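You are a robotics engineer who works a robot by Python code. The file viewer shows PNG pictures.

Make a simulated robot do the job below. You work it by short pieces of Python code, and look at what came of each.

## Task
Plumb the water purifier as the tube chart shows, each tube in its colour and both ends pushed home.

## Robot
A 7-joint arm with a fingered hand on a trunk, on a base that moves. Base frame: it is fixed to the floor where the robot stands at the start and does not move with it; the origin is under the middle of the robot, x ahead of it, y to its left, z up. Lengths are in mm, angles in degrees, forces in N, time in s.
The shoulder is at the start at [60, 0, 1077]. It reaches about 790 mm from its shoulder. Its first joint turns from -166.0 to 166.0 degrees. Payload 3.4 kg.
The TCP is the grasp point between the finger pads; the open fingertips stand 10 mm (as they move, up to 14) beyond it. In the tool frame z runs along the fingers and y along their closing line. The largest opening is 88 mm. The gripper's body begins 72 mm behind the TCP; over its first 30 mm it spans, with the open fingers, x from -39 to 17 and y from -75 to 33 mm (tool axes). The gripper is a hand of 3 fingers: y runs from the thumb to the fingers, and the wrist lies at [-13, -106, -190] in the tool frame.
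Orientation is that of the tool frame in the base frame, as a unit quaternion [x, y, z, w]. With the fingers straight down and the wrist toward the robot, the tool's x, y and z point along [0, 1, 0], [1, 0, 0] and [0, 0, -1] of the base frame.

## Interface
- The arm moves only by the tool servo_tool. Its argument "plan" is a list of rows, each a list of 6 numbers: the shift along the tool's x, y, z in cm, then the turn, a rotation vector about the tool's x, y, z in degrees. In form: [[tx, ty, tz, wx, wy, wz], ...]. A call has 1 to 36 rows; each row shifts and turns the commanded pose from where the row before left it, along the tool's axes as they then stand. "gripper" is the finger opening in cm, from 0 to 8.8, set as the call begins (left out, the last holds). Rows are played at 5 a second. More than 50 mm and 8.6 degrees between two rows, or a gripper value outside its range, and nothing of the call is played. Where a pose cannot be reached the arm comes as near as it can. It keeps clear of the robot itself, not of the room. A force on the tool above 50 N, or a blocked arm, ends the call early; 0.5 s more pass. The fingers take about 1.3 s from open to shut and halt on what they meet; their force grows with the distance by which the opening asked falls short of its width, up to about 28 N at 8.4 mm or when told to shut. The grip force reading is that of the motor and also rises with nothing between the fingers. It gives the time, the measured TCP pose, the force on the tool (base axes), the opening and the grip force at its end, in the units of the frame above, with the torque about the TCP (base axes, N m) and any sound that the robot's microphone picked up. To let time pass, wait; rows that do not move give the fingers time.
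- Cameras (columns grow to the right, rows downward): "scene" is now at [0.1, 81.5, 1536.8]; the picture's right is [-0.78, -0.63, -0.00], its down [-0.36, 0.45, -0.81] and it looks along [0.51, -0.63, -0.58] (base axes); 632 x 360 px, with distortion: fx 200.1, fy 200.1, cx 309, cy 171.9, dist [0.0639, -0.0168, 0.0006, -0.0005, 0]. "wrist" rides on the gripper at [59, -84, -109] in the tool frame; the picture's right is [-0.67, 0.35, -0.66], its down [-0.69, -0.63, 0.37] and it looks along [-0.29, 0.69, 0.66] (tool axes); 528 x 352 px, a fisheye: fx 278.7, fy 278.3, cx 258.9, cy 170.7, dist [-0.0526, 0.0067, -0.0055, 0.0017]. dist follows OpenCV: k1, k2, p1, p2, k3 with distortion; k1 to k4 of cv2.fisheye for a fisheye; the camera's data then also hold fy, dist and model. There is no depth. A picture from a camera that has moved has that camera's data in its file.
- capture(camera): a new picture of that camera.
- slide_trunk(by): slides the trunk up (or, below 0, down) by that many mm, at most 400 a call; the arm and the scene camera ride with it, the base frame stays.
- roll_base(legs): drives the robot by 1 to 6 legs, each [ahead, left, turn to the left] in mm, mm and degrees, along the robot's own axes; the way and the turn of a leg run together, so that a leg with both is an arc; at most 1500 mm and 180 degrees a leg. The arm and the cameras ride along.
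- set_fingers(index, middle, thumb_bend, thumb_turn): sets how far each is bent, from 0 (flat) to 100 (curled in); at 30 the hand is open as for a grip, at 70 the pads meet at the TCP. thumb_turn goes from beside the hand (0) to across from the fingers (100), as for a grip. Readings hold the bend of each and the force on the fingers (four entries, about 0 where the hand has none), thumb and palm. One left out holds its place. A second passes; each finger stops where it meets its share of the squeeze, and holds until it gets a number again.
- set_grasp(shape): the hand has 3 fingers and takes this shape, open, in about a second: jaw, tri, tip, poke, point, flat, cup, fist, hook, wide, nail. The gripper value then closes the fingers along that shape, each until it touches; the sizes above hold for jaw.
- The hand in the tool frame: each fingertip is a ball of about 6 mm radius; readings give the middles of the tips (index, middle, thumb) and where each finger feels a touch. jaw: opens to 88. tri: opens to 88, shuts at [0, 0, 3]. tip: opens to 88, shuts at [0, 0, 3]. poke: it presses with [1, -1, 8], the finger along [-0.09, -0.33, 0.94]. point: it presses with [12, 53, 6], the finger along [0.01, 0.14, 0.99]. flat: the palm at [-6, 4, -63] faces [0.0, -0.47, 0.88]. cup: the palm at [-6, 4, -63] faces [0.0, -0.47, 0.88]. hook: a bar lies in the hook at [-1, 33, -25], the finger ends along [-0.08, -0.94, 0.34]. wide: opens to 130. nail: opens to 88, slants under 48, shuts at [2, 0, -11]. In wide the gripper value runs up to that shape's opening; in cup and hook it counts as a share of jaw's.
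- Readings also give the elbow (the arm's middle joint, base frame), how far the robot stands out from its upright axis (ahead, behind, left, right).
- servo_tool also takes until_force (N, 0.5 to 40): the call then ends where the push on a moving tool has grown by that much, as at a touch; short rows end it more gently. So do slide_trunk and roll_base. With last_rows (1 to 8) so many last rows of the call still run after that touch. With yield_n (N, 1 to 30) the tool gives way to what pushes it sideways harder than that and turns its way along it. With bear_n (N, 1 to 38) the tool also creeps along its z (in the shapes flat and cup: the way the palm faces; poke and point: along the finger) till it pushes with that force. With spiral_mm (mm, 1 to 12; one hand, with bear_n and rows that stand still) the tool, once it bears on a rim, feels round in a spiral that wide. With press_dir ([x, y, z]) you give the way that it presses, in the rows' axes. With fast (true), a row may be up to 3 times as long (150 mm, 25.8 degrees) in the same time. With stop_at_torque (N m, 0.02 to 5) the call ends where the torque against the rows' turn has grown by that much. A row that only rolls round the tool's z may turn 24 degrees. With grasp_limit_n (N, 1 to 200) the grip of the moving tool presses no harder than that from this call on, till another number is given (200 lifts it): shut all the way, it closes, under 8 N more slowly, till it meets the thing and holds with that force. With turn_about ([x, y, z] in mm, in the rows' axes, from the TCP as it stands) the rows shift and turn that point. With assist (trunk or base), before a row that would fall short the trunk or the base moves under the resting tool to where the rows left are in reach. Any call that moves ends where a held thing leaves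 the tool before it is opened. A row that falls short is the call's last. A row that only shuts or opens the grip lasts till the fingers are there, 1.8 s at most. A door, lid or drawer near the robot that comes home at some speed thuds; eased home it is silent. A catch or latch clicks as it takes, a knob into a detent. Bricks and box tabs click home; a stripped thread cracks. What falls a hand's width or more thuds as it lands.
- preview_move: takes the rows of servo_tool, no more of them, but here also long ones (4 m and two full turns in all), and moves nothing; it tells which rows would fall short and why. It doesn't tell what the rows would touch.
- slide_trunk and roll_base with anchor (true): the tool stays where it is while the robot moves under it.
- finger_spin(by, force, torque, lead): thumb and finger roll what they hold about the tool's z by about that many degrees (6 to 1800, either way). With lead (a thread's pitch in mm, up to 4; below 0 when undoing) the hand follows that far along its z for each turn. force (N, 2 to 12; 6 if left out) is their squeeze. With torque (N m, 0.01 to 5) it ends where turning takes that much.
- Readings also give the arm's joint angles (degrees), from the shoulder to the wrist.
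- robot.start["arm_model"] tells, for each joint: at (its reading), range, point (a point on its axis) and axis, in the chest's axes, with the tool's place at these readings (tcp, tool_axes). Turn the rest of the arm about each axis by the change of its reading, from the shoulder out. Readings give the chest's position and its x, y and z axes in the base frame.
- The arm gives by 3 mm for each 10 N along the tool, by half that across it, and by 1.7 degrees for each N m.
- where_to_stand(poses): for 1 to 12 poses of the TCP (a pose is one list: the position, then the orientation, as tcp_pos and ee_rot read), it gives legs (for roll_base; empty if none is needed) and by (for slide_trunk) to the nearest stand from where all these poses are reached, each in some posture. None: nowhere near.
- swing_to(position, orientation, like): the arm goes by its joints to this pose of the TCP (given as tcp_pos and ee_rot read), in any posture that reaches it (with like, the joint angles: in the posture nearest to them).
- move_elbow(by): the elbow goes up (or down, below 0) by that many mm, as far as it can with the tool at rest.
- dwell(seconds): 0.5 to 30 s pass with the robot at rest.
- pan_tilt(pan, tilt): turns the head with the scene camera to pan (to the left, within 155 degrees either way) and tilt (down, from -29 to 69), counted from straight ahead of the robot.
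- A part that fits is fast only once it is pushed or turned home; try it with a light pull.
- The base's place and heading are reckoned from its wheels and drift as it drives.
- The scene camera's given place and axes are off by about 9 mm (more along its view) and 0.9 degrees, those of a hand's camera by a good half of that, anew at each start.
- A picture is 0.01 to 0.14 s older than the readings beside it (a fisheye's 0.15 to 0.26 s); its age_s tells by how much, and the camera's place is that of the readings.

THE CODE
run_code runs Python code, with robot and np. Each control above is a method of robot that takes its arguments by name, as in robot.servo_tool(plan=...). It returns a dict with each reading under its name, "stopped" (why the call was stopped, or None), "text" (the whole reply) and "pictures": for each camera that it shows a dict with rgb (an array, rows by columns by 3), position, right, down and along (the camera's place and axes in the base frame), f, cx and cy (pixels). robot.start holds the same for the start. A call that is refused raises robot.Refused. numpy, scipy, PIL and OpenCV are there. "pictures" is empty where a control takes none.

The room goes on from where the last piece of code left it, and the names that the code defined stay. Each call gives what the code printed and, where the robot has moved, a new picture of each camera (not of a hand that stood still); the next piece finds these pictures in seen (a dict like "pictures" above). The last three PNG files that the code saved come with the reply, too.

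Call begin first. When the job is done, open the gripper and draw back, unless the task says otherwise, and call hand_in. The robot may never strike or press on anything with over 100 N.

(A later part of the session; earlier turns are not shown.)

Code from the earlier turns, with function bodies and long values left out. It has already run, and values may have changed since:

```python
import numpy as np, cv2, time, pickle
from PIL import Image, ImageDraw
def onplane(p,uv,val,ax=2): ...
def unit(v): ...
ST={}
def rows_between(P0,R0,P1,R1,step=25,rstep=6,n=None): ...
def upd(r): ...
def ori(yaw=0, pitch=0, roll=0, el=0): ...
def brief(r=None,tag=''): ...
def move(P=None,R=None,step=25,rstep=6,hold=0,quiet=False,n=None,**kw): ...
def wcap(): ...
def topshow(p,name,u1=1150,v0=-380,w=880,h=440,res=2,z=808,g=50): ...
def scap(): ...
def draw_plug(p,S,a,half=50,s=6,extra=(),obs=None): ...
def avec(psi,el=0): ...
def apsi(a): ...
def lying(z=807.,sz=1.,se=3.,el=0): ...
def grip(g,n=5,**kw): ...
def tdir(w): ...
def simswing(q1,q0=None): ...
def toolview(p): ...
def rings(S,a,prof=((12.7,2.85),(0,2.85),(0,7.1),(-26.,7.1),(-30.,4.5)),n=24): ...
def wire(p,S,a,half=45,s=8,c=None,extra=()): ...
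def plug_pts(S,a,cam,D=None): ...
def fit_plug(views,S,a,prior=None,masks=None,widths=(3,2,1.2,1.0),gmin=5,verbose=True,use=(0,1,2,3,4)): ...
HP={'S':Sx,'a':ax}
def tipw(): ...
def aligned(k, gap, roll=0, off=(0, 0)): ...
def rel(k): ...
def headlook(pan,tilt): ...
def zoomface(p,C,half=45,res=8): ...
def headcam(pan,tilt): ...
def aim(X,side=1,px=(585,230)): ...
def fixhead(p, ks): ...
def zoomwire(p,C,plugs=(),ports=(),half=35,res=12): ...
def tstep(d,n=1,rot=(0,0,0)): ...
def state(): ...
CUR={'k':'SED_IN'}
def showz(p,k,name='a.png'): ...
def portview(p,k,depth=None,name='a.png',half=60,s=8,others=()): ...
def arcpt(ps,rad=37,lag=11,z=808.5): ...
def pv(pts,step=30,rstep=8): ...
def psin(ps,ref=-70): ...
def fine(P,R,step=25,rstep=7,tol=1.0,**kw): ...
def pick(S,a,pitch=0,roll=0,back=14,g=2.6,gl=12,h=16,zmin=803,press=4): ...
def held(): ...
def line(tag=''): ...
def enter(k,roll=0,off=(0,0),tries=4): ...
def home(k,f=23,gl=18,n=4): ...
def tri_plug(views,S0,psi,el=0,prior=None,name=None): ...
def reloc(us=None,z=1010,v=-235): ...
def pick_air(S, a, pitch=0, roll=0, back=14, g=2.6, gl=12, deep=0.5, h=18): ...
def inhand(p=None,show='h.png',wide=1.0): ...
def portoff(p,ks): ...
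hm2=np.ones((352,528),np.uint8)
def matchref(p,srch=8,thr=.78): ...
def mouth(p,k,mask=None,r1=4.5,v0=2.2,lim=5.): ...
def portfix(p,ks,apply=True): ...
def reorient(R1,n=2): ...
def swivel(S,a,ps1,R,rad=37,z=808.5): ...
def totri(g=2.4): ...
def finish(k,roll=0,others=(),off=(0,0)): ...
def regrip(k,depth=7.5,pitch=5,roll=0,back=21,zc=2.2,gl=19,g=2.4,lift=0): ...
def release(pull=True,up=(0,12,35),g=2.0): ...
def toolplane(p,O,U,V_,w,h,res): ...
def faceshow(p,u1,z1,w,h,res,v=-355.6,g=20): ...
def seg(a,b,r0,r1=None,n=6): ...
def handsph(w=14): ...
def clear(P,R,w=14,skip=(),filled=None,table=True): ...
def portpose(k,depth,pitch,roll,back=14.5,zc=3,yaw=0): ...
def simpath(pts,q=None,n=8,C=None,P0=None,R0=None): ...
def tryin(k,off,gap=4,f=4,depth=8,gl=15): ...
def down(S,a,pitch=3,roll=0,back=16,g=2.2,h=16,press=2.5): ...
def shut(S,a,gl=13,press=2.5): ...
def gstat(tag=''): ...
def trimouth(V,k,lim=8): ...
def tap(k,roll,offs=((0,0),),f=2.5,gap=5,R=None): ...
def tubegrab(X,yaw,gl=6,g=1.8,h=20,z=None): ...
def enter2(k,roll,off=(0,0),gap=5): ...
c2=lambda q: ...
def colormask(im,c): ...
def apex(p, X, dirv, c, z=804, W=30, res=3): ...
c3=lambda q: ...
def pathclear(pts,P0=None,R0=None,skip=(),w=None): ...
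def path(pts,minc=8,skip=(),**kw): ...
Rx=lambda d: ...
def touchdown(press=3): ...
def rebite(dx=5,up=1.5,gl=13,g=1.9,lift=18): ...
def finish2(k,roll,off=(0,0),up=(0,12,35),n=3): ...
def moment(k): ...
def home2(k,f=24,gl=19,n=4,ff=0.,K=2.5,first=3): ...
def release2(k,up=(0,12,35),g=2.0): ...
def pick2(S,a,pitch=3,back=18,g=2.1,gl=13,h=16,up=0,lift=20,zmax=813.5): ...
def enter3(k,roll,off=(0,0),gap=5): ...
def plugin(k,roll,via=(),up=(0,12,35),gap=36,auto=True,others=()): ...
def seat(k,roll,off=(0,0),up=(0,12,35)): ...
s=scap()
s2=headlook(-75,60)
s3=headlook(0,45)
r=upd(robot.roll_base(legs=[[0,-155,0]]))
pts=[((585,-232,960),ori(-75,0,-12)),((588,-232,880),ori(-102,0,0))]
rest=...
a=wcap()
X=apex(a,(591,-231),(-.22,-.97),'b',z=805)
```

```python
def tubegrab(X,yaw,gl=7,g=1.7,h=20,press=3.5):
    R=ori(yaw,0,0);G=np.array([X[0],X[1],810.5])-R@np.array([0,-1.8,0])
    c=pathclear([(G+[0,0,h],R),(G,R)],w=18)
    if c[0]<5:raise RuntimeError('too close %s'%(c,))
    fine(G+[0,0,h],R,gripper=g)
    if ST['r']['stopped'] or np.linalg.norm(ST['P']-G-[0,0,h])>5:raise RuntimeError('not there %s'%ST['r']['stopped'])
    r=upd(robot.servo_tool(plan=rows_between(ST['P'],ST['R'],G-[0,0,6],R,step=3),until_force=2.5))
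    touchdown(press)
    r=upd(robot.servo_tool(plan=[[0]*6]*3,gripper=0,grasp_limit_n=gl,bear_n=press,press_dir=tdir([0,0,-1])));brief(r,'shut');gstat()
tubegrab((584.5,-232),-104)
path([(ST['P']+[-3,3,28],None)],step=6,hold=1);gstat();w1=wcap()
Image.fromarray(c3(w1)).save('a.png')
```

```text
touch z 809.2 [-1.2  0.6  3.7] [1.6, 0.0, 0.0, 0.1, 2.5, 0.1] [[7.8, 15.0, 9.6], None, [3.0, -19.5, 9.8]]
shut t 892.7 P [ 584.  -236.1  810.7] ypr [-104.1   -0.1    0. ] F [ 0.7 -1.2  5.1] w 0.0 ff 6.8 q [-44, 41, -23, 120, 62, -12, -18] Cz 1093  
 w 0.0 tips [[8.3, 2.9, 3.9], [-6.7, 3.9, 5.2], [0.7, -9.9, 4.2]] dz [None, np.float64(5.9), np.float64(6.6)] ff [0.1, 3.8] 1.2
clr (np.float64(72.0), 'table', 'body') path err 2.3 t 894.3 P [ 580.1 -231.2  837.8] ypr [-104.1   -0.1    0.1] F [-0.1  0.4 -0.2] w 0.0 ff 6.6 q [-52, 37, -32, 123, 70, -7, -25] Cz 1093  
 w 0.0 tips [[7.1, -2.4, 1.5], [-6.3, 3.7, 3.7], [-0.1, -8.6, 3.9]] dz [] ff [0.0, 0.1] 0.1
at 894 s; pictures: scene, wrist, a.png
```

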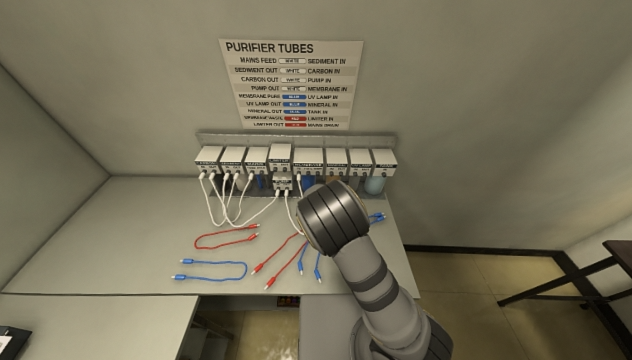

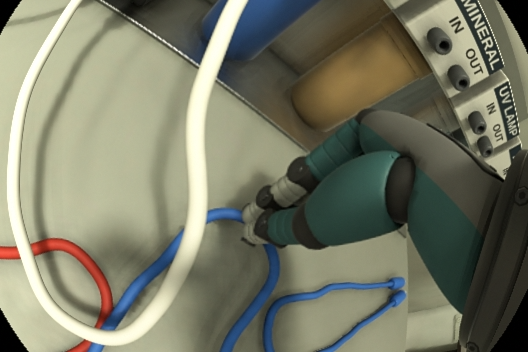

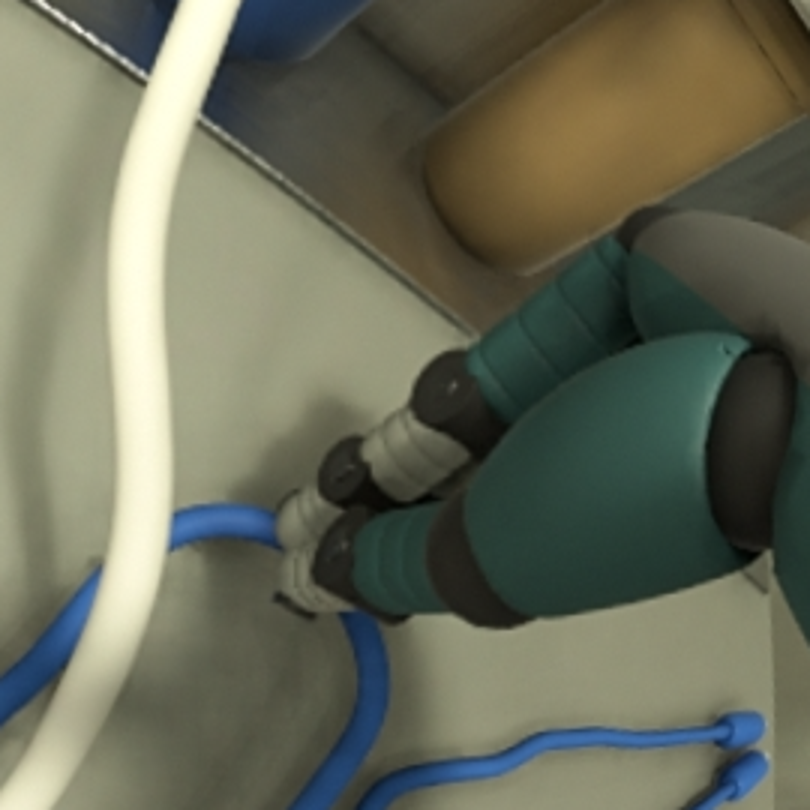

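```python
pts=[((562,-215,920),ori(-100,0,0)),((560,-225,1000),ori(-95,0,0)),((570,-255,1058),ori(-90,0,0))]
if pv(pts):path(pts,step=12,hold=5)
gstat();w1=wcap();Image.fromarray(w1['rgb']).resize((1056,704),Image.BICUBIC).save('a.png')
```

```text
every row is in reach
clr (83.2, 'MIN_IN', 'finger') path err 1.9 t 899.7 P [ 570.8 -253.3 1057.8] ypr [-89.9   0.2  -0.4] F [ 0.  -0.2 -0.3] w 0.0 ff 6.5 q [-93, 36, -96, 114, 51, 38, -22] Cz 1092  
 w 0.0 tips [[5.5, -3.7, 0.9], [-5.6, 5.4, 4.8], [0.5, -7.4, 3.7]] dz [] ff [0.0, 0.1] 0.0
at 900 s; pictures: scene, wrist, a.png
```

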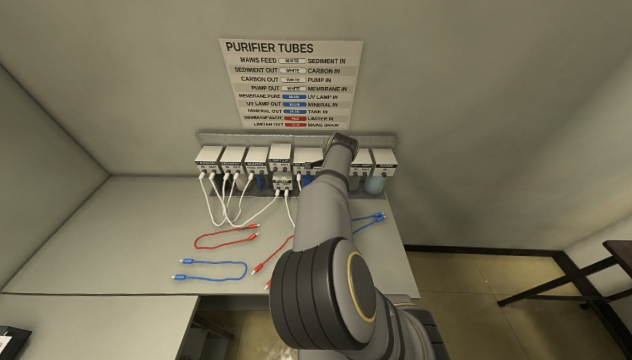

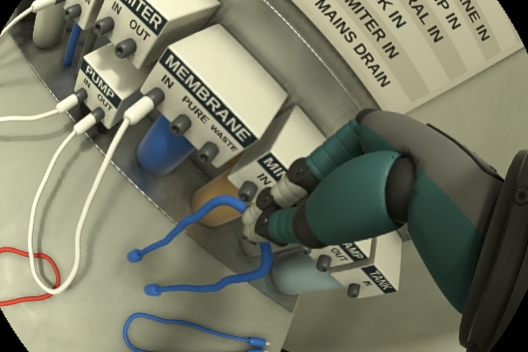

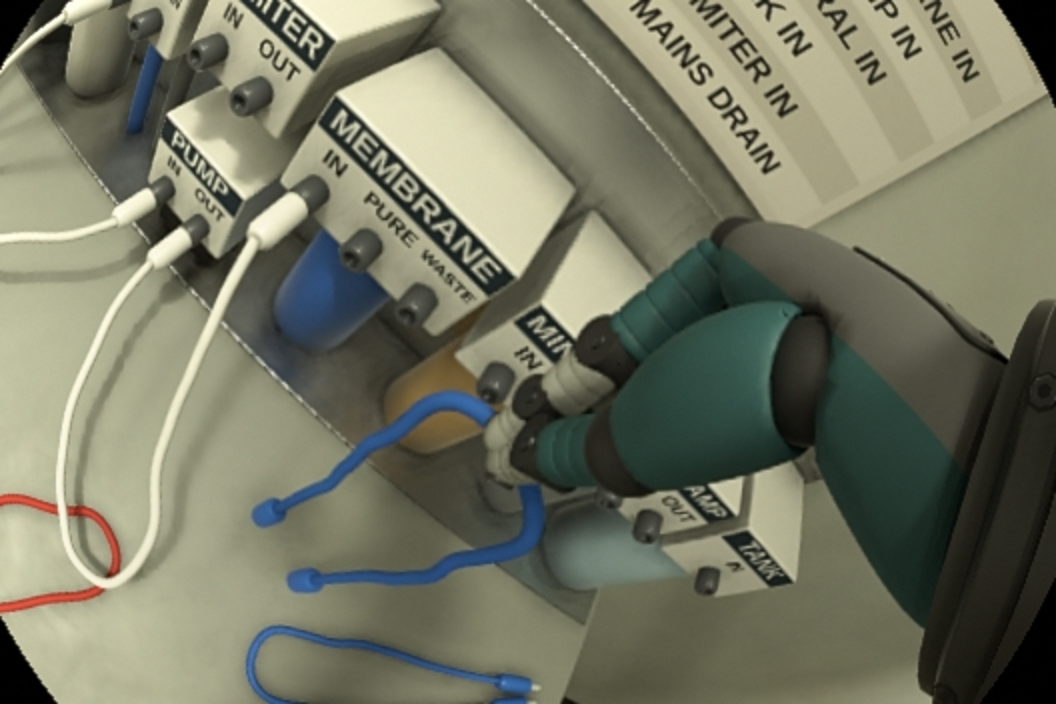

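```python
Q=np.array([onplane(w1,np.array(x,float),850) for x in ((134,256),(152,290))]);print(Q.round());o=Q.mean(0)-ST['P'];print(o)
u0=582-o[0];v0=-275-o[1]
pts=[((u0,v0,1056),ori(-90,0,0))]
land=[((u0,v0+8,1034),ori(-90,0,2)),((u0*.6+582*.4,v0+75,1012),ori(-90,0,8)),((582,-122,955),ori(-90,0,15)),((584,-70,885),ori(-90,0,22)),((585,-48,822),ori(-90,0,28))]
if pv(pts+land) and np.abs(o[:2]).max()<50:
    path(pts,step=6,hold=4)
    path(land[:3],step=12,hold=0);w1=wcap()
    path(land[3:],step=12,hold=1);w2=wcap();gstat()
    Image.fromarray(np.hstack([w1['rgb'],w2['rgb']])).resize((1584,528),Image.BICUBIC).save('a.png');topshow(w2,'b.png',u1=720,v0=-340,w=280,h=360,res=2,z=807,g=25)
```

```text
[[ 583. -253.  850.]
 [ 543. -234.  850.]]
[  -7.77    9.72 -207.85]
every row is in reach
clr (68.1, 'head583', 'finger') path err 1.6 t 903.2 P [ 588.3 -285.4 1056. ] ypr [-89.9  -0.2   0.2] F [-0.9 -0.3 -0.7] w 0.0 ff 7.0 q [-82, 39, -86, 104, 52, 41, -19] Cz 1092  
clr (60.1, 'head583', 'finger') path err 1.5 t 907.4 P [ 583.5 -122.3  955. ] ypr [-90.1   0.1  14.9] F [-0.5  0.5 -0.3] w 0.0 ff 6.9 q [-112, 37, -99, 136, 52, 38, -19] Cz 1093  
clr (np.float64(57.1), 'table', 'body') path err 0.1 t 911.3 P [585.  -47.9 822. ] ypr [-90.2   0.   28.1] F [ 0.7 -0.5  0.7] w 0.0 ff 6.8 q [-84, 37, -58, 142, 75, 27, -35] Cz 1093  
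 w 0.0 tips [[5.5, -3.7, 0.9], [-6.1, 5.1, 4.2], [0.5, -7.4, 3.7]] dz [] ff [0.0, 0.0] 0.0
at 911 s; pictures: scene, wrist, a.png, b.png
```

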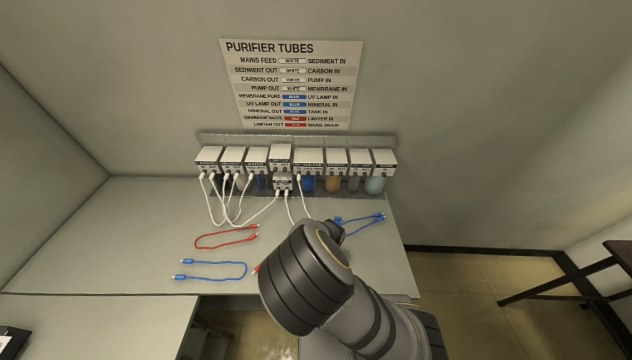

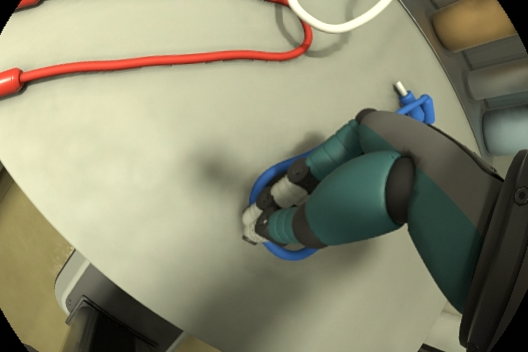

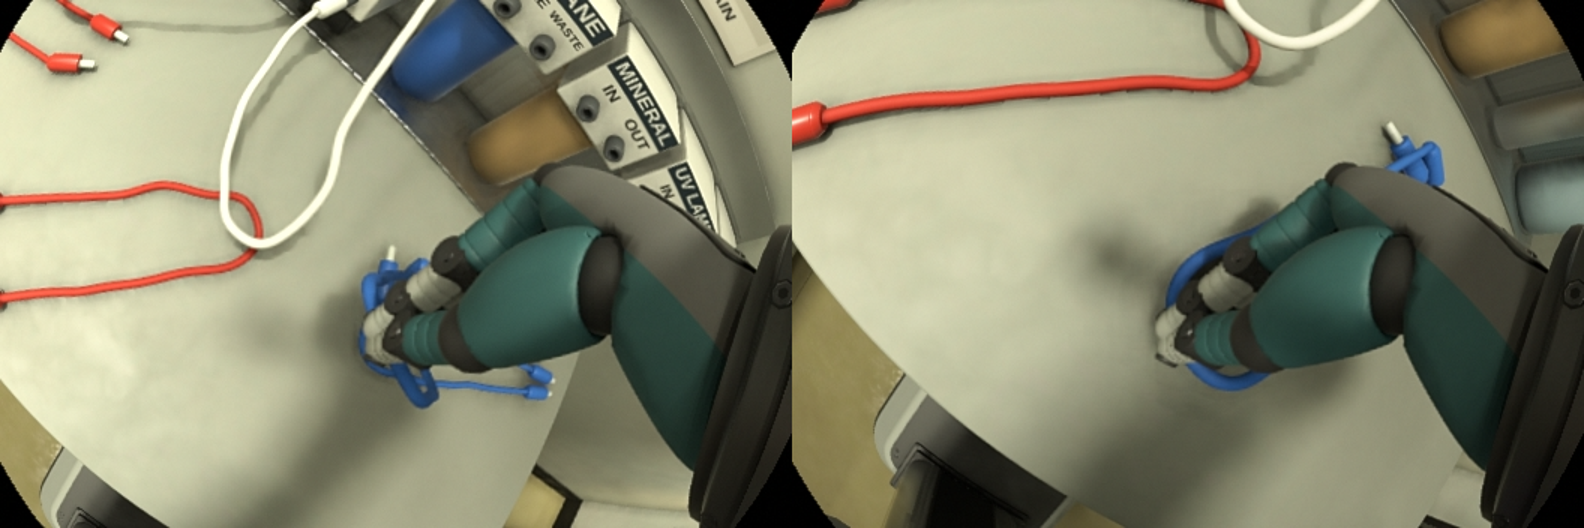

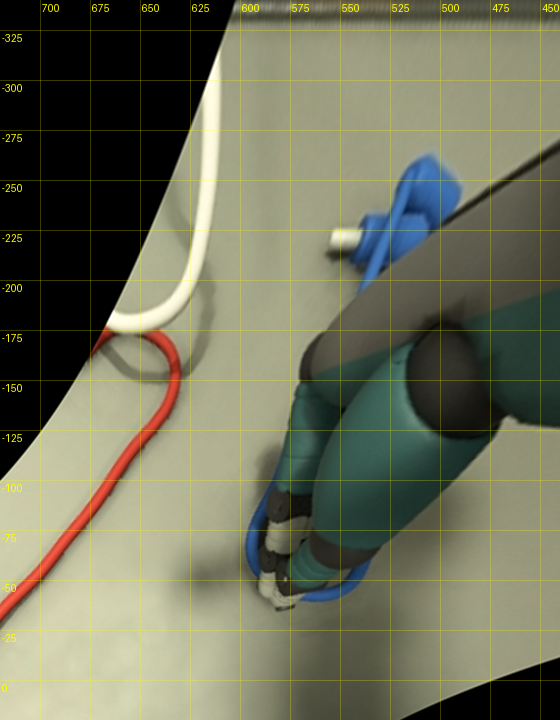

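```python
pts=[((580,-75,890),ori(-90,0,20)),((565,-130,965),ori(-85,0,12)),((555,-215,1040),ori(-75,0,4)),((582,-285,1062),ori(-64,0,0))]
if pv(pts):path(pts,step=14,hold=6)
gstat();w1=wcap();Image.fromarray(w1['rgb']).resize((1056,704),Image.BICUBIC).save('a.png')
```

```text
every row is in reach
clr (np.float64(67.7), 'table', 'body') path err 1.0 t 918.2 P [ 582.7 -285.6 1062.3] ypr [-63.7  -0.    0. ] F [-0.6  0.1  0. ] w 0.0 ff 7.2 q [-66, 22, -68, 103, 52, 42, -51] Cz 1092  
 w 0.0 tips [[5.5, -3.7, 0.9], [-6.1, 5.1, 4.2], [0.5, -7.4, 3.7]] dz [] ff [0.0, 0.1] 0.1
at 918 s; pictures: scene, wrist, a.png
```

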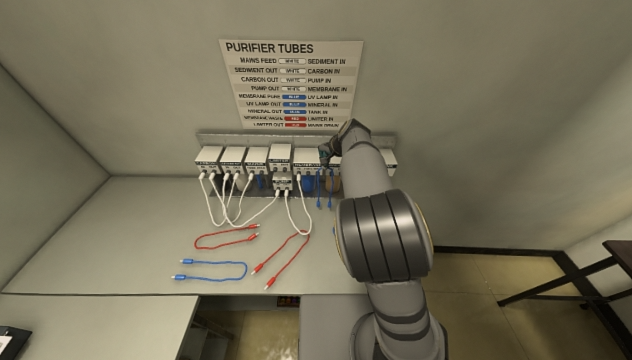

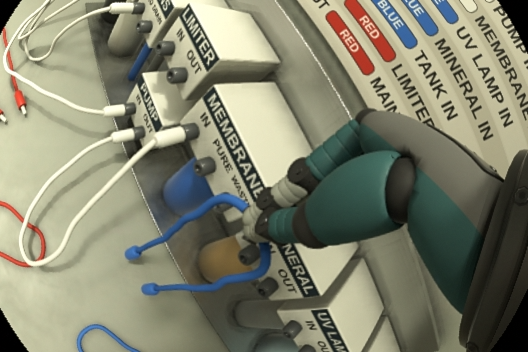

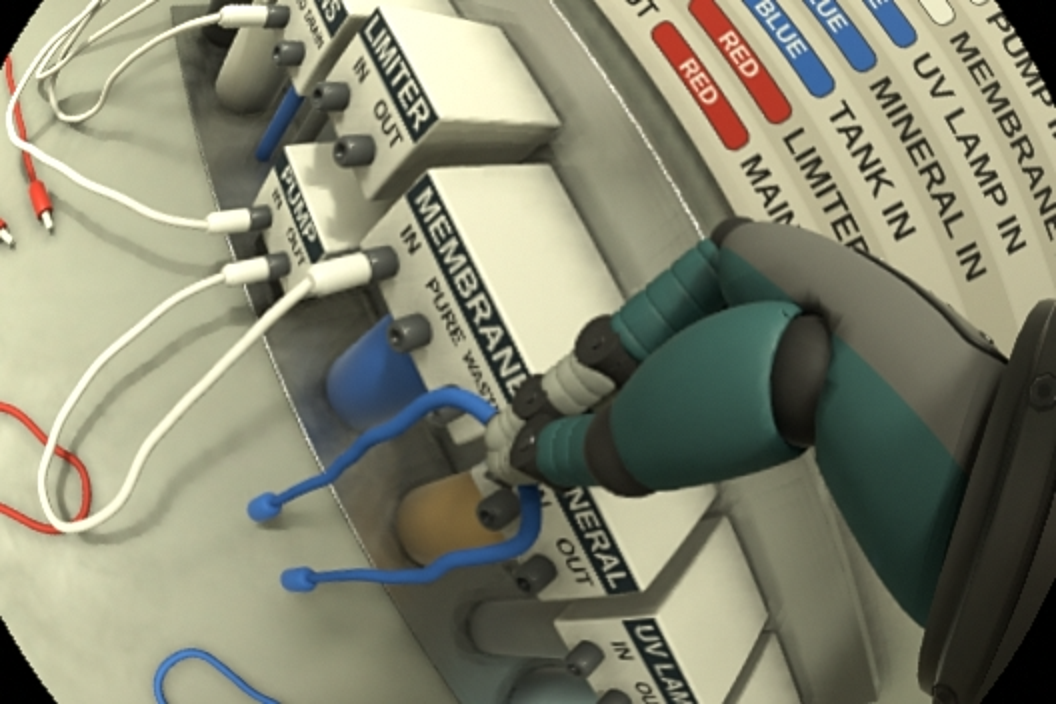

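```python
Q=np.array([onplane(w1,np.array(x,float),855) for x in ((131,254),(148,290))]);print(Q.round());o=Q.mean(0)-ST['P'];print(o)
u0=588-o[0];v0=-290-o[1];Rb=ori(-64,0,0)
pts=[((u0,v0,1056),Rb)]
land=[((u0,v0+10,1036),Rb),((u0,v0+45,1026),Rb),((u0,v0+90,1008),Rx(4)@Rb),((u0,-128,950),Rx(12)@Rb),((u0,-76,880),Rx(22)@Rb),((u0,-52,822),Rx(28)@Rb)]
if pv(pts+land) and np.abs(o[:2]).max()<50:
    path(pts,step=6,hold=4)
    path(land[:4],step=12,hold=0);w1=wcap()
    path(land[4:],step=12,hold=1);w2=wcap();gstat()
    Image.fromarray(np.hstack([w1['rgb'],w2['rgb']])).resize((1584,528),Image.BICUBIC).save('a.png');topshow(w2,'b.png',u1=720,v0=-340,w=280,h=360,res=2,z=807,g=25)
```

```text
[[ 595. -276.  855.]
 [ 551. -273.  855.]]
[  -9.61   11.3  -207.35]
every row is in reach
clr (55.1, 'head583', 'finger') path err 1.3 t 920.8 P [ 596.6 -301.5 1055.1] ypr [-64.3  -0.    0. ] F [-0.1 -0.  -0.9] w 0.0 ff 7.0 q [-62, 27, -65, 99, 55, 42, -50] Cz 1092  
clr (48.8, 'head583', 'finger') path err 2.0 t 925.6 P [ 597.2 -127.3  951.8] ypr [-63.3  -5.3  10.7] F [ 0.3 -0.4  0.1] w 0.0 ff 7.2 q [-116, 8, -102, 137, 43, 25, -44] Cz 1092  
clr (np.float64(55.6), 'table', 'body') path err 1.9 t 929.1 P [599.4 -52.6 821.5] ypr [-61.1 -13.3  25.2] F [ 0.  -0.1  0.3] w 0.0 ff 7.1 q [-62, 32, -44, 141, 88, 33, -79] Cz 1093  
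 w 0.0 tips [[5.5, -3.7, 0.9], [-6.1, 5.1, 4.2], [-0.4, -6.2, 3.7]] dz [] ff [0.1, 0.0] 0.1
at 929 s; pictures: scene, wrist, a.png, b.png
```

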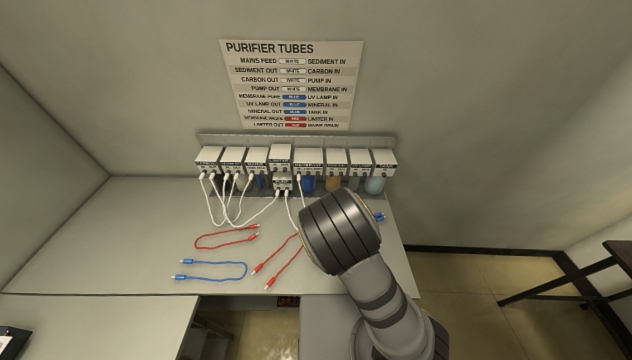

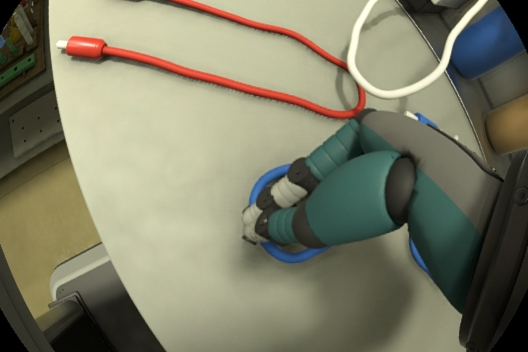

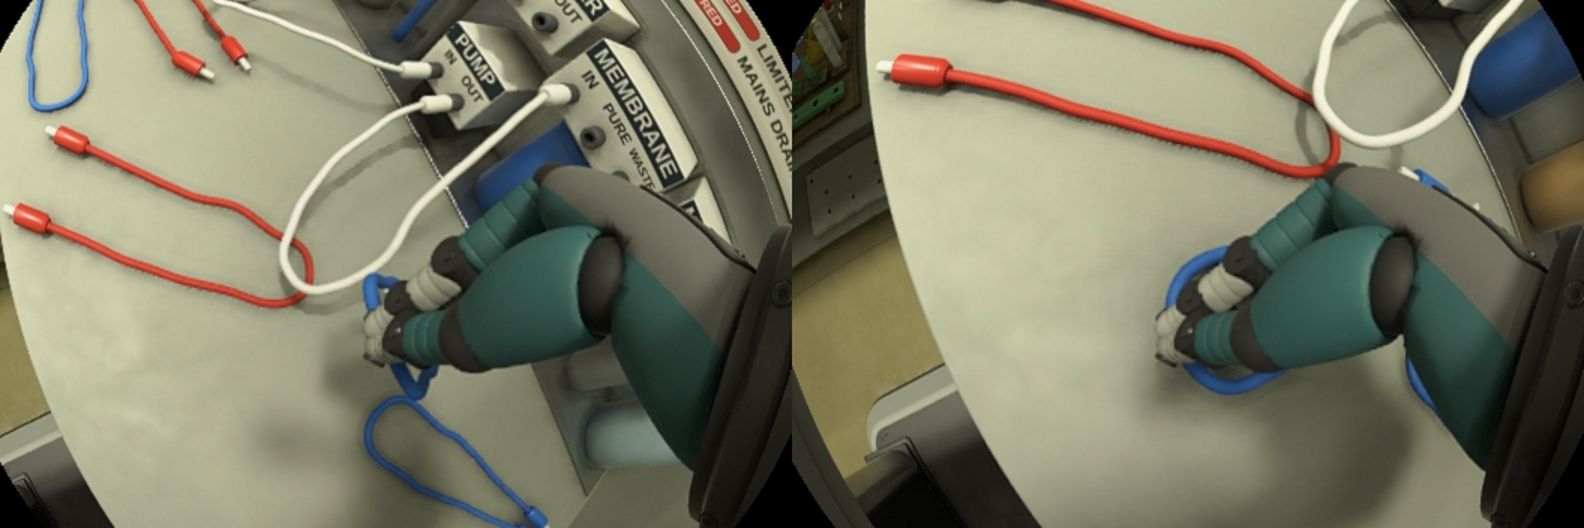

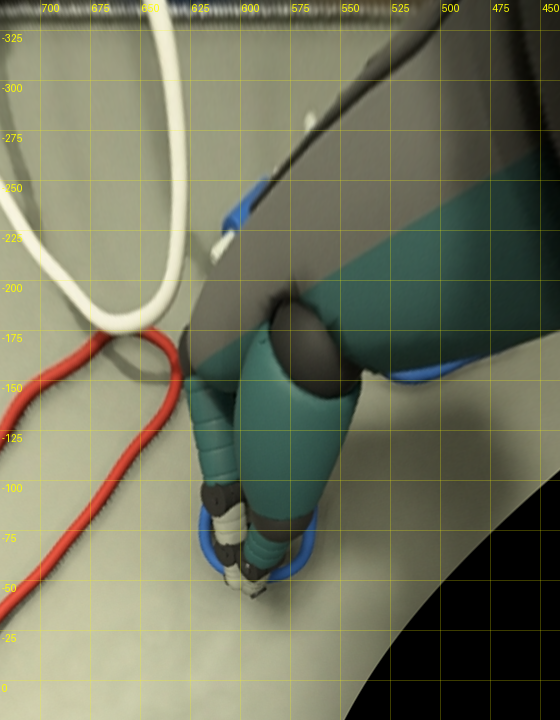

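```python
r=upd(robot.servo_tool(plan=tstep((0,0,-8),3),until_force=2))
r=upd(robot.servo_tool(plan=[[0]*6]*2,gripper=2.1))
pts=[(ST['P']+[0,-15,35],None),((565,-170,900),ori(-40,0,8)),((560,-250,885),ori(-10,0,0))]
simpath(pts)
if pv(pts):path(pts,step=20,hold=2)
a=wcap();Image.fromarray(a['rgb']).resize((1056,704),Image.BICUBIC).save('a.png');topshow(a,'b.png',u1=680,v0=-330,w=220,h=220,res=3,z=807,g=20)
```

```text
Traceback (most recent call last):
  File "code174", line 4, in <module>
    simpath(pts)
    ~~~~~~~^^^^^
  File "code105", line 5, in simpath
    P1=np.array(P1,float);rv=Rot.from_matrix(R0.T@R1).as_rotvec();mx=0;em=0
                                             ~~~~^~~
ValueError: matmul: Input operand 1 does not have enough dimensions (has 0, gufunc core with signature (n?,k),(k,m?)->(n?,m?) requires 1)
at 932 s; pictures: scene, wrist
```

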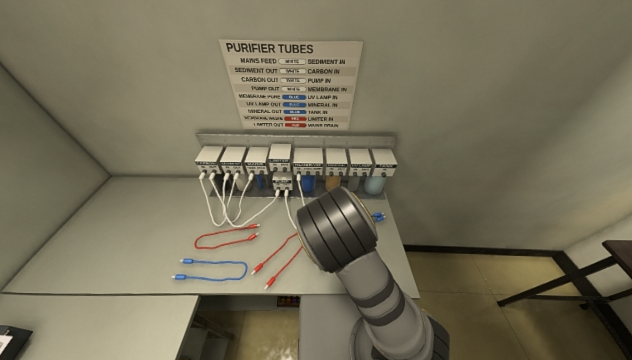

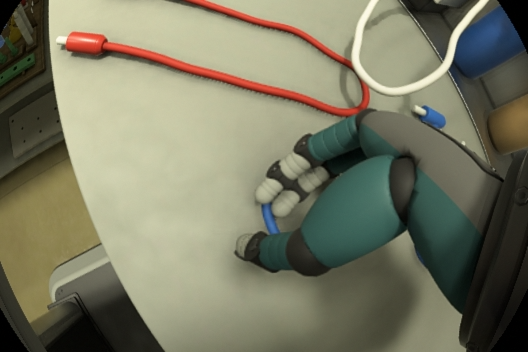

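```python
pts=[(ST['P']+[0,-15,35],ST['R']),((565,-170,900),ori(-40,0,8)),((560,-250,885),ori(-10,0,0))]
simpath(pts)
if pv(pts):path(pts,step=20,hold=2)
a=wcap();Image.fromarray(a['rgb']).resize((1056,704),Image.BICUBIC).save('a.png');topshow(a,'b.png',u1=680,v0=-330,w=220,h=220,res=3,z=807,g=20)
```

```text
[599. -67. 851.] q [-65  27 -50 139  75  34 -68] maxstep 2 err 0.1 elbow [ 578.   97. 1317.] wrist [ 540.  -78. 1060.]
[ 565. -170.  900.] q [ -53   23  -51  130   77   37 -106] maxstep 5 err 0.0 elbow [ 545.   84. 1326.] wrist [ 497. -129. 1103.]
[ 560. -250.  885.] q [ -30   46  -41  100   77   67 -128] maxstep 5 err 0.0 elbow [ 548.  -10. 1259.] wrist [ 454. -244. 1075.]
every row is in reach
clr (56.3, 'MIN_OUT', 'wrist') path err 2.2 t 935.7 P [ 559.2 -250.1  882.9] ypr [-10.2  -0.    0.3] F [-0.4  0.3  0. ] w 20.3 ff 0.0 q [-29, 45, -40, 100, 76, 66, -128] Cz 1093
at 936 s; pictures: scene, wrist, a.png, b.png
```

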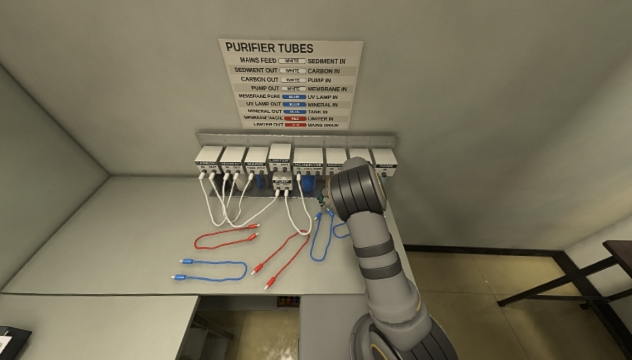

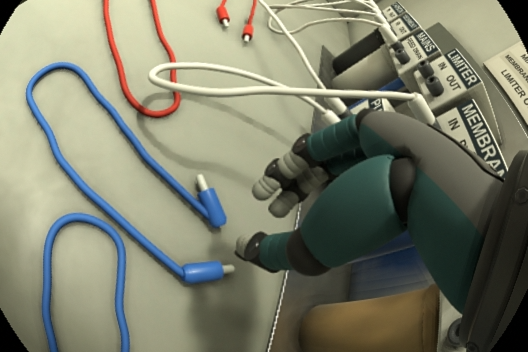

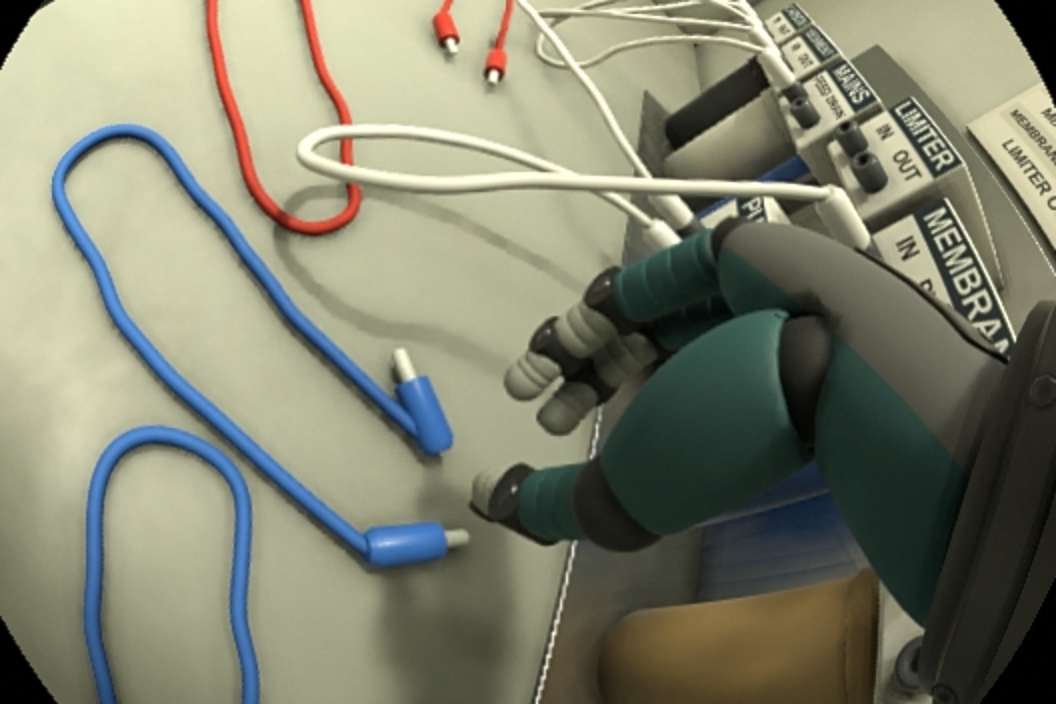

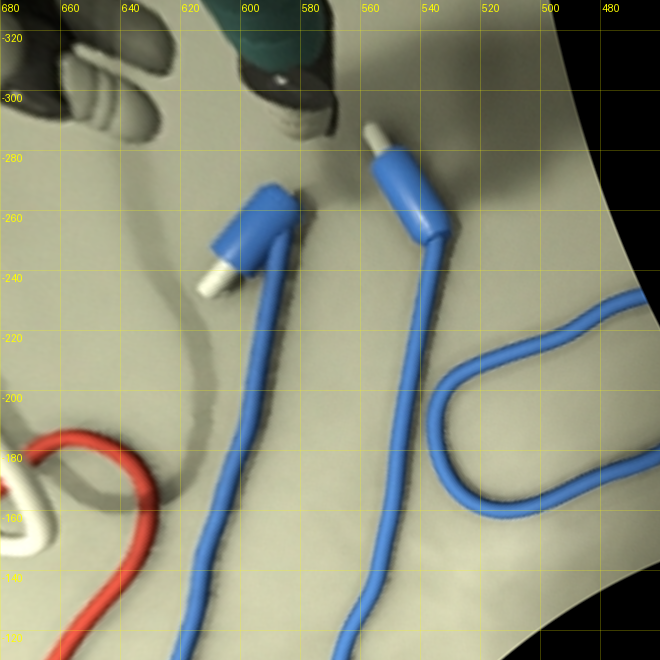

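```python
SL,aL=fit_plug([a],[604,-241,807],avec(143),prior=lying(sz=.3,se=2),masks=[hm2],use=(0,1,2,3),widths=(2.5,1.5,1.0))
SR,aR=fit_plug([a],[550,-277,807],avec(30),prior=lying(sz=.3,se=2),masks=[hm2],use=(0,1,2,3),widths=(2.5,1.5,1.0))
Image.fromarray(np.hstack([draw_plug(a,SL,aL,half=40),draw_plug(a,SR,aR,half=40)])).save('b.png')
if np.linalg.norm(SL-[604,-241,807])<7:
    swivel(SL,avec(apsi(aL)[0]),0,ori(-20,0,0))
    fine((565,-255,880),ori(-15,0,0),tol=5);totri(2.1)
a=wcap();topshow(a,'a.png',u1=680,v0=-330,w=220,h=220,res=3,z=807,g=20)
```

```text
fit S [ 603.21 -242.21  807.03] a [0.645, 0.764, 0.008] psi,el [139.8   0.5] n [[20, 10, 6, 3, 0]] rms 0.85
fit S [ 550.27 -276.1   806.93] a [0.516, -0.856, 0.014] psi,el [31.1  0.8] n [[20, 10, 6, 3, 0]] rms 0.60
clr (np.float64(64.0), 'table', 'body') path err 1.4 t 940.8 P [ 593.9 -229.3  812. ] ypr [-20.2   0.4  -0.2] F [ 0.4 -0.2  1.1] w 0.0 ff 0.1 q [-32, 50, -33, 108, 94, 53, -134] Cz 1094  
clr (18.0, 'MIN_OUT', 'wrist') path err 0.8 t 945.6 P [ 588.6 -301.4  812.6] ypr [-19.7  -0.1   0.2] F [ 0.6 -1.1 -0.4] w 0.0 ff 0.1 q [-26, 60, -34, 86, 87, 58, -121] Cz 1093
at 951 s; pictures: scene, wrist, b.png, a.png
```

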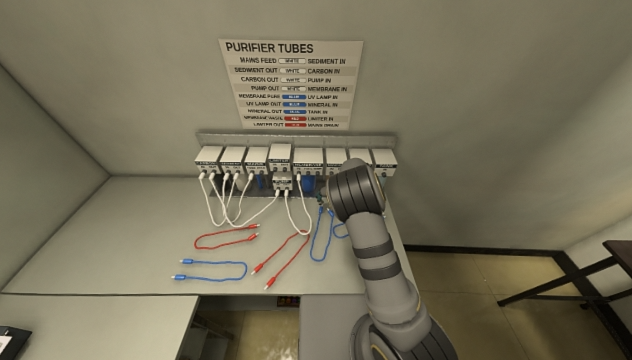

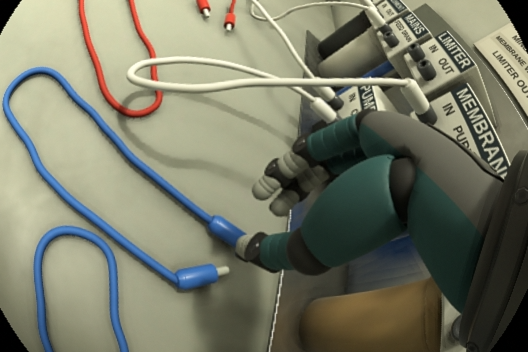

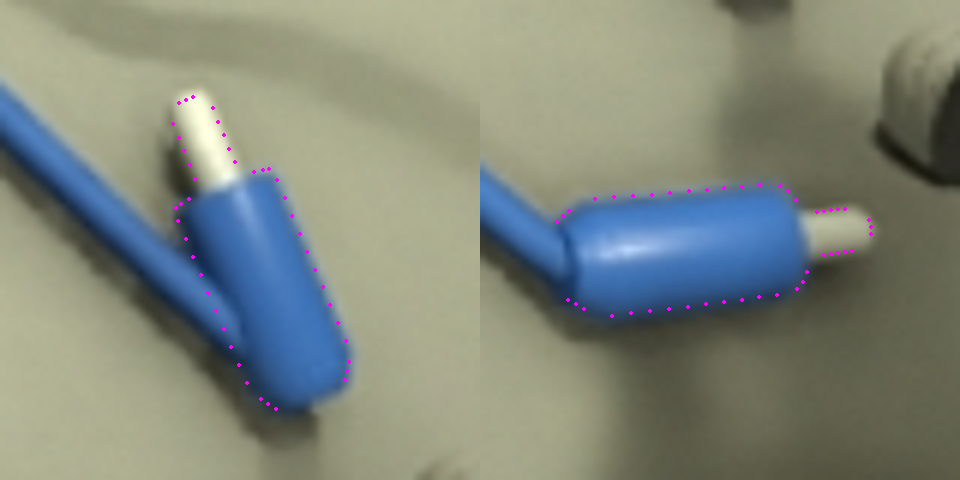

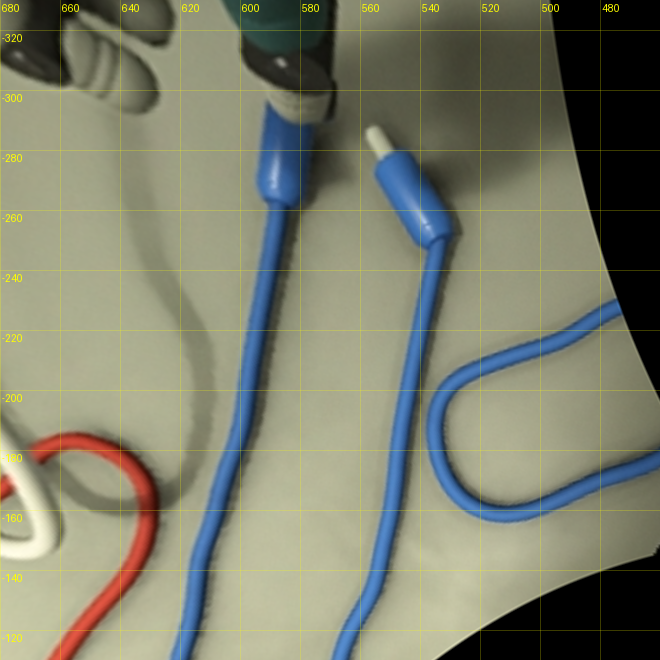

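```python
swivel(SR,avec(apsi(aR)[0]),-35,ori(-25,0,0))
totri(2.1);path([((584,-283,868),ori(-10,3,0))],step=15,hold=2,minc=6)
a=wcap();S,av=fit_plug([a],[584,-293,807],avec(-6),prior=lying(sz=.3,se=2),masks=[hm2],use=(0,1,2,3),widths=(2.5,1.5,1.0))
Image.fromarray(draw_plug(a,S,av)).save('a.png')
print(clear(S-av*18+[0,0,4],ori(apsi(av)[0],3,0),w=21))
```

```text
clr (43.5, 'MIN_OUT', 'wrist') path err 0.8 t 956.2 P [ 560.3 -276.   811.3] ypr [-25.2   0.2   0.1] F [ 0.1  0.  -0.6] w 0.1 ff 0.1 q [-27, 55, -35, 98, 92, 56, -127] Cz 1093  
clr (36.2, 'UV_IN', 'wrist') path err 1.4 t 958.6 P [ 516.6 -284.9  813.3] ypr [-24.6  -0.3  -0.2] F [ 0.6 -0.1 -0.4] w 0.1 ff 0.0 q [-21, 58, -37, 94, 89, 61, -128] Cz 1096  
clr (26.5, 'MIN_OUT', 'wrist') path err 1.4 t 964.4 P [ 585.4 -283.2  868.3] ypr [-10.2   3.4  -0.1] F [-0.3 -0.6  0. ] w 21.5 ff 0.0 q [-30, 51, -38, 93, 80, 63, -127] Cz 1092  
fit S [ 581.76 -293.78  806.9 ] a [-0.193, -0.979, 0.071] psi,el [-11.1   4.1] n [[20, 10, 6, 3, 0]] rms 1.04
[(-0.4, 'table', 'thumb'), (39.1, 'MIN_OUT', 'wrist'), (40.6, 'MIN_IN', 'wrist')]
at 964 s; pictures: scene, wrist, a.png
```

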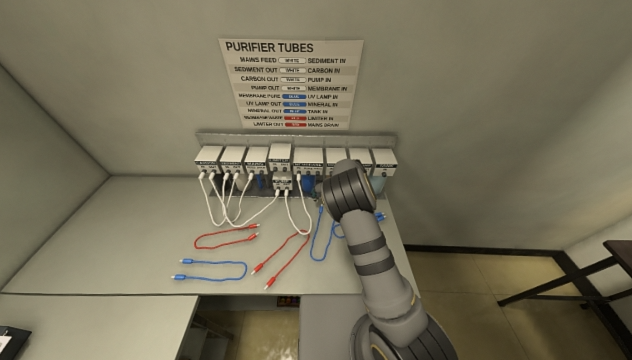

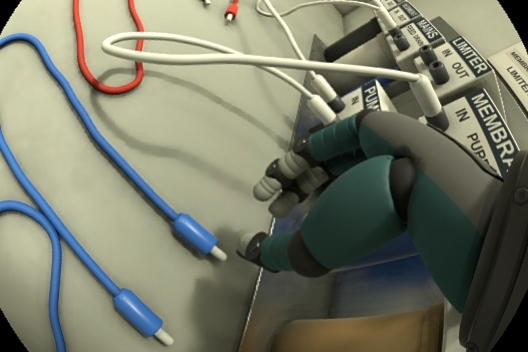

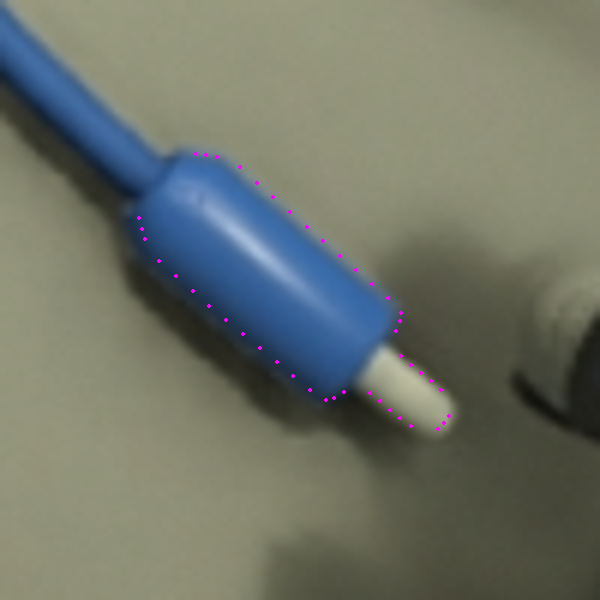

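```python
def fitl(p,S0,ps,show=True,z=807.):
    S,av=fit_plug([p],[S0[0],S0[1],z],avec(ps),prior=lying(z=z,sz=.2,se=.4),masks=[hm2],use=(0,1,2,3),widths=(2.5,1.5,1.0))
    if show:Image.fromarray(draw_plug(p,S,av,half=40)).save('f.png')
    return S,av
S,av=fitl(a,S,-13)
print(pick2(S,av,pitch=3,back=18))
```

```text
fit S [ 581.86 -293.87  806.95] a [-0.177, -0.984, 0.003] psi,el [-10.2   0.2] n [[20, 10, 6, 3, 0]] rms 1.08
touch z 809.3 [-0.7  1.4  2.2] [0.7, 0.1, 0.0, 0.0, 0.6, 0.0] [[10.8, 16.3, 10.4], None, [3.1, -20.2, 10.1]]
plug in tool [-18.6  -2.3   3.3]
shut t 971.2 P [ 586.  -276.7  809.5] ypr [-10.3   2.9   0.1] F [-0.4 -0.3  1.2] w 11.0 ff 13.6 q [-27, 57, -33, 92, 85, 59, -133] Cz 1092  
 w 11.0 tips [[7.4, 9.0, 2.1], [-6.9, 9.8, 2.7], [-0.3, -12.1, 2.1]] dz [np.float64(1.9), np.float64(0.9), np.float64(-0.5)] ff [7.6, 5.1] 11.5
pred [-16.6  -1.9   3.9]
inhand S [-15.1  -1.3   0.8] zc 2.0 yaw 0.0 pitch -4.4 grid [  1.75  -4.   -15.  ] sc 5.24 w 10.6 touch z [2.6, 1.5, 1.7]
 w 10.6 tips [[7.4, 9.0, 2.1], [-7.8, 10.2, 3.3], [-0.3, -12.1, 2.1]] dz [np.float64(0.5), np.float64(-1.8), np.float64(-0.4)] ff [6.1, 5.2] 11.2
True
at 972 s; pictures: scene, wrist, f.png, h.png
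```

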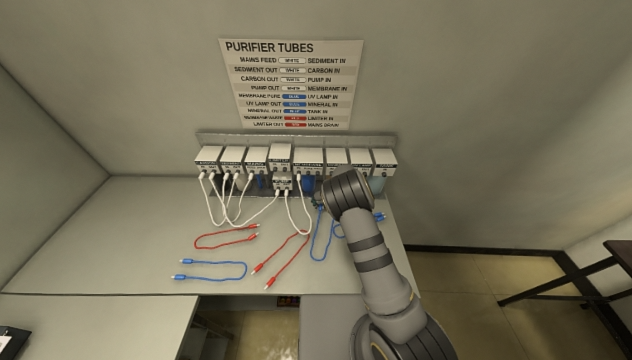

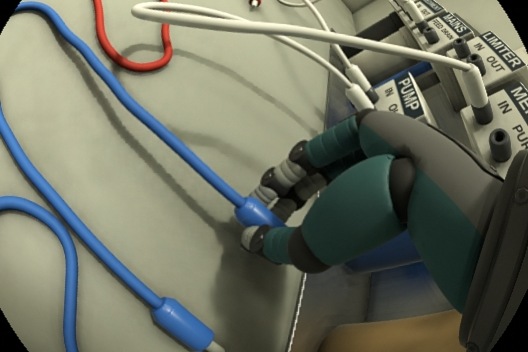

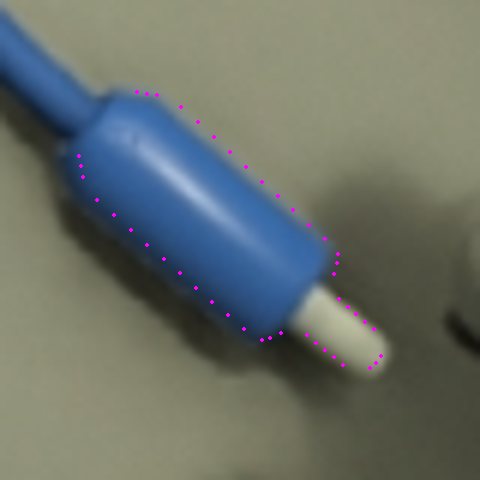

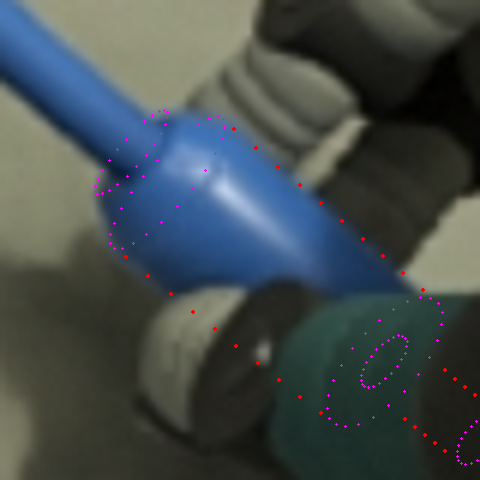

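```python
_inhand=inhand
def inhand(p=None,**kw):
    if 'raw' in HP and HP.get('t')==CUR.get('t0'):HP['S'],HP['a']=HP['raw']
    S,a_=_inhand(p,**kw);HP['raw']=(S.copy(),a_.copy());HP['t']=CUR.get('t0')
    ft=np.array(ST['r']['fingertips']);FY.append(ft[1,1]-ft[0,1]);y0=.45*np.degrees(np.mean(FY)/15)
    yw,pt=np.degrees(np.arcsin(a_[1])),np.degrees(np.arcsin(a_[2]));p0=HP.get('p0',pt)
    t=-(.6*(yw-y0)/4+.8*(pt-p0)/12.25)/(.36/4+.64/12.25);t=np.clip(t,-5,5)
    C=S-a_*(S[0]/a_[0]);yw+=.6*t;pt+=.8*t;a2=unit(np.array([-1,np.tan(np.radians(yw)),np.tan(np.radians(pt))]))
    HP['a']=a2;HP['S']=C+a2*(S[0]/a2[0]);print('   blend yaw %.1f pitch %.1f'%(yw,pt),'S',HP['S'].round(1));return HP['S'],a2
_pick2=pick2
def pick2(S,a,pitch=3,**kw):
    FY.clear();HP['p0']=pitch;HP.pop('raw',None);return _pick2(S,a,pitch=pitch,**kw)
FY=[.8];HP['p0']=2.9
inhand()
k='PURE'
for ro in (-8,-12,-16):print(ro,clear(*aligned(k,-16,ro),skip=[k]),clear(*aligned(k,-11,ro),w=20,skip=[k]))
ok=plugin('PURE',-13,via=[((590,-262,900),ori(-5,2,-5)),((605,-265,975),ori(0,1,-13))],others=('WASTE',))
```

```text
inhand S [-15.1  -1.3   0.8] zc 2.0 yaw 0.0 pitch -4.4 grid [  1.75  -4.   -15.  ] sc 5.34 w 10.6 touch z [2.6, 1.5, 1.7]
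   blend yaw 3.0 pitch -0.4 S [-15.1  -0.5   1.9]
-8 [(6.0, 'head583', 'finger'), (7.2, 'MEM_IN', 'finger'), (8.4, 'WASTE', 'thumb')] [(5.3, 'MEM_IN', 'finger'), (10.9, 'head583', 'finger'), (11.1, 'WASTE', 'thumb')]
-12 [(6.4, 'head583', 'finger'), (7.3, 'WASTE', 'thumb'), (8.9, 'MEM_IN', 'finger')] [(6.9, 'MEM_IN', 'finger'), (10.6, 'WASTE', 'thumb'), (11.2, 'head583', 'finger')]
-16 [(5.9, 'WASTE', 'thumb'), (6.8, 'head583', 'finger'), (10.3, 'MEM_IN', 'finger')] [(8.1, 'MEM_IN', 'finger'), (9.7, 'WASTE', 'thumb'), (11.5, 'head583', 'finger')]
end clr (6.5, 'head583', 'finger')
every row is in reach
clr (22.7, 'MEM_IN', 'finger') path err 1.1 t 975.0 P [ 643.3 -275.5  961.2] ypr [ -2.9  -0.8 -13.1] F [-0.4  0.2 -0.2] w 10.6 ff 13.4 q [-27, 44, -33, 87, 78, 76, -121] Cz 1097  
 w 10.6 tips [[7.5, 9.6, 3.9], [-7.8, 10.2, 3.3], [-0.3, -12.1, 2.1]] dz [np.float64(-0.8), np.float64(-1.7), np.float64(0.0)] ff [6.0, 5.4] 11.4
inhand S [-15.4  -1.1   0.1] zc 2.2 yaw 0.3 pitch -7.8 grid [  2.5  -6.  -15. ] sc 6.31 w 10.6 touch z [3.1, 1.6, 2.1]
   blend yaw 3.3 pitch -3.8 S [-15.4  -0.3   1.2]
portfix [('PURE', 0.79, [-0.5, -1.5])] -> [-1.8  1.6 -0.3]
pre t 977.8 tip [-1.8  5.4 -1.8] F [-0.1 -0.8  0.1] T [-0.01 -0.02  0.03] w 10.5 x [7.5, -7.8, -0.3]  
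in  t 980.3 tip [-1.8 -1.2 -0.3] F [ 1.1  0.8 -0.4] T [ 0.02 -0.04  0.01] w 9.3 x [7.5, -7.8, 0.7] stopped in row 9: the force on the tool  
adj [ 0.7  0.  -0.2] t 981.2 tip [-1.6 -0.8 -1.2] F [ 0.4  2.5 -0.1] T [-0.05 -0.01  0.02] w 9.3 x [7.5, -7.8, 0.7]  
adj [ 0.  0. -0.] t 982.3 tip [-1.1 -2.8 -1.1] F [0.8 5.5 0.2] T [-0.01 -0.   -0.03] w 9.4 x [7.5, -7.8, 0.7]  
adj [0. 0. 0.] t 983.5 tip [-2.  -5.9 -1.1] F [ 0.6  5.3 -0.8] T [-0.01  0.01 -0.01] w 9.4 x [7.5, -7.8, 0.7]  
entered True
 w 9.4 tips [[7.5, 10.9, 3.8], [-7.8, 10.2, 3.3], [0.7, -12.6, 1.5]] dz [np.float64(-0.9), np.float64(0.8), np.float64(0.0)] ff [6.2, 5.9] 11.8
push [-0.9  0.  -1. ] t 984.8 tip [ -1.5 -10.7  -0.1] F [-0.  14.5 -0.1] T [0.   0.04 0.09] w 8.6 x [8.2, -5.6, 2.6]  
    M [-0.04  0.04  0.07]
push [-1.5 -0.  -0.8] t 985.8 tip [ -1.6 -14.5  -1.1] F [ 1.  17.3  2. ] T [ 0.03 -0.01  0.05] w 9.7 x [8.2, -6.7, 1.2]  snap
    M [ 0.03 -0.    0.01]
snap True
 w 9.7 tips [[8.2, 9.7, 3.5], [-6.7, 10.6, 2.7], [1.2, -11.3, 2.3]] dz [np.float64(-0.8), np.float64(0.6), np.float64(-0.1)] ff [8.5, 8.7] 15.5
ease t 986.6 tip [ -2.2 -13.6  -2. ] F [0.7 6.9 1.3] T [ 0.01 -0.02  0.01] w 9.9 x [8.2, -6.7, -0.3]  
pull t 987.7 tip [ -4.  -11.2  -2.3] F [ 1.6 -3.4  2.1] T [-0.05 -0.01 -0.06] w 10.0 x [6.8, -6.7, -2.3]  
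open t 989.5 tip [-4.3 -9.6 -2.2] F [-0.5  0.5 -0.2] T [-0.02 -0.01 -0.02] w 18.9 x [8.4, -6.8, -0.2]
at 991 s; pictures: scene, wrist, h.png, b.png, a.png
```

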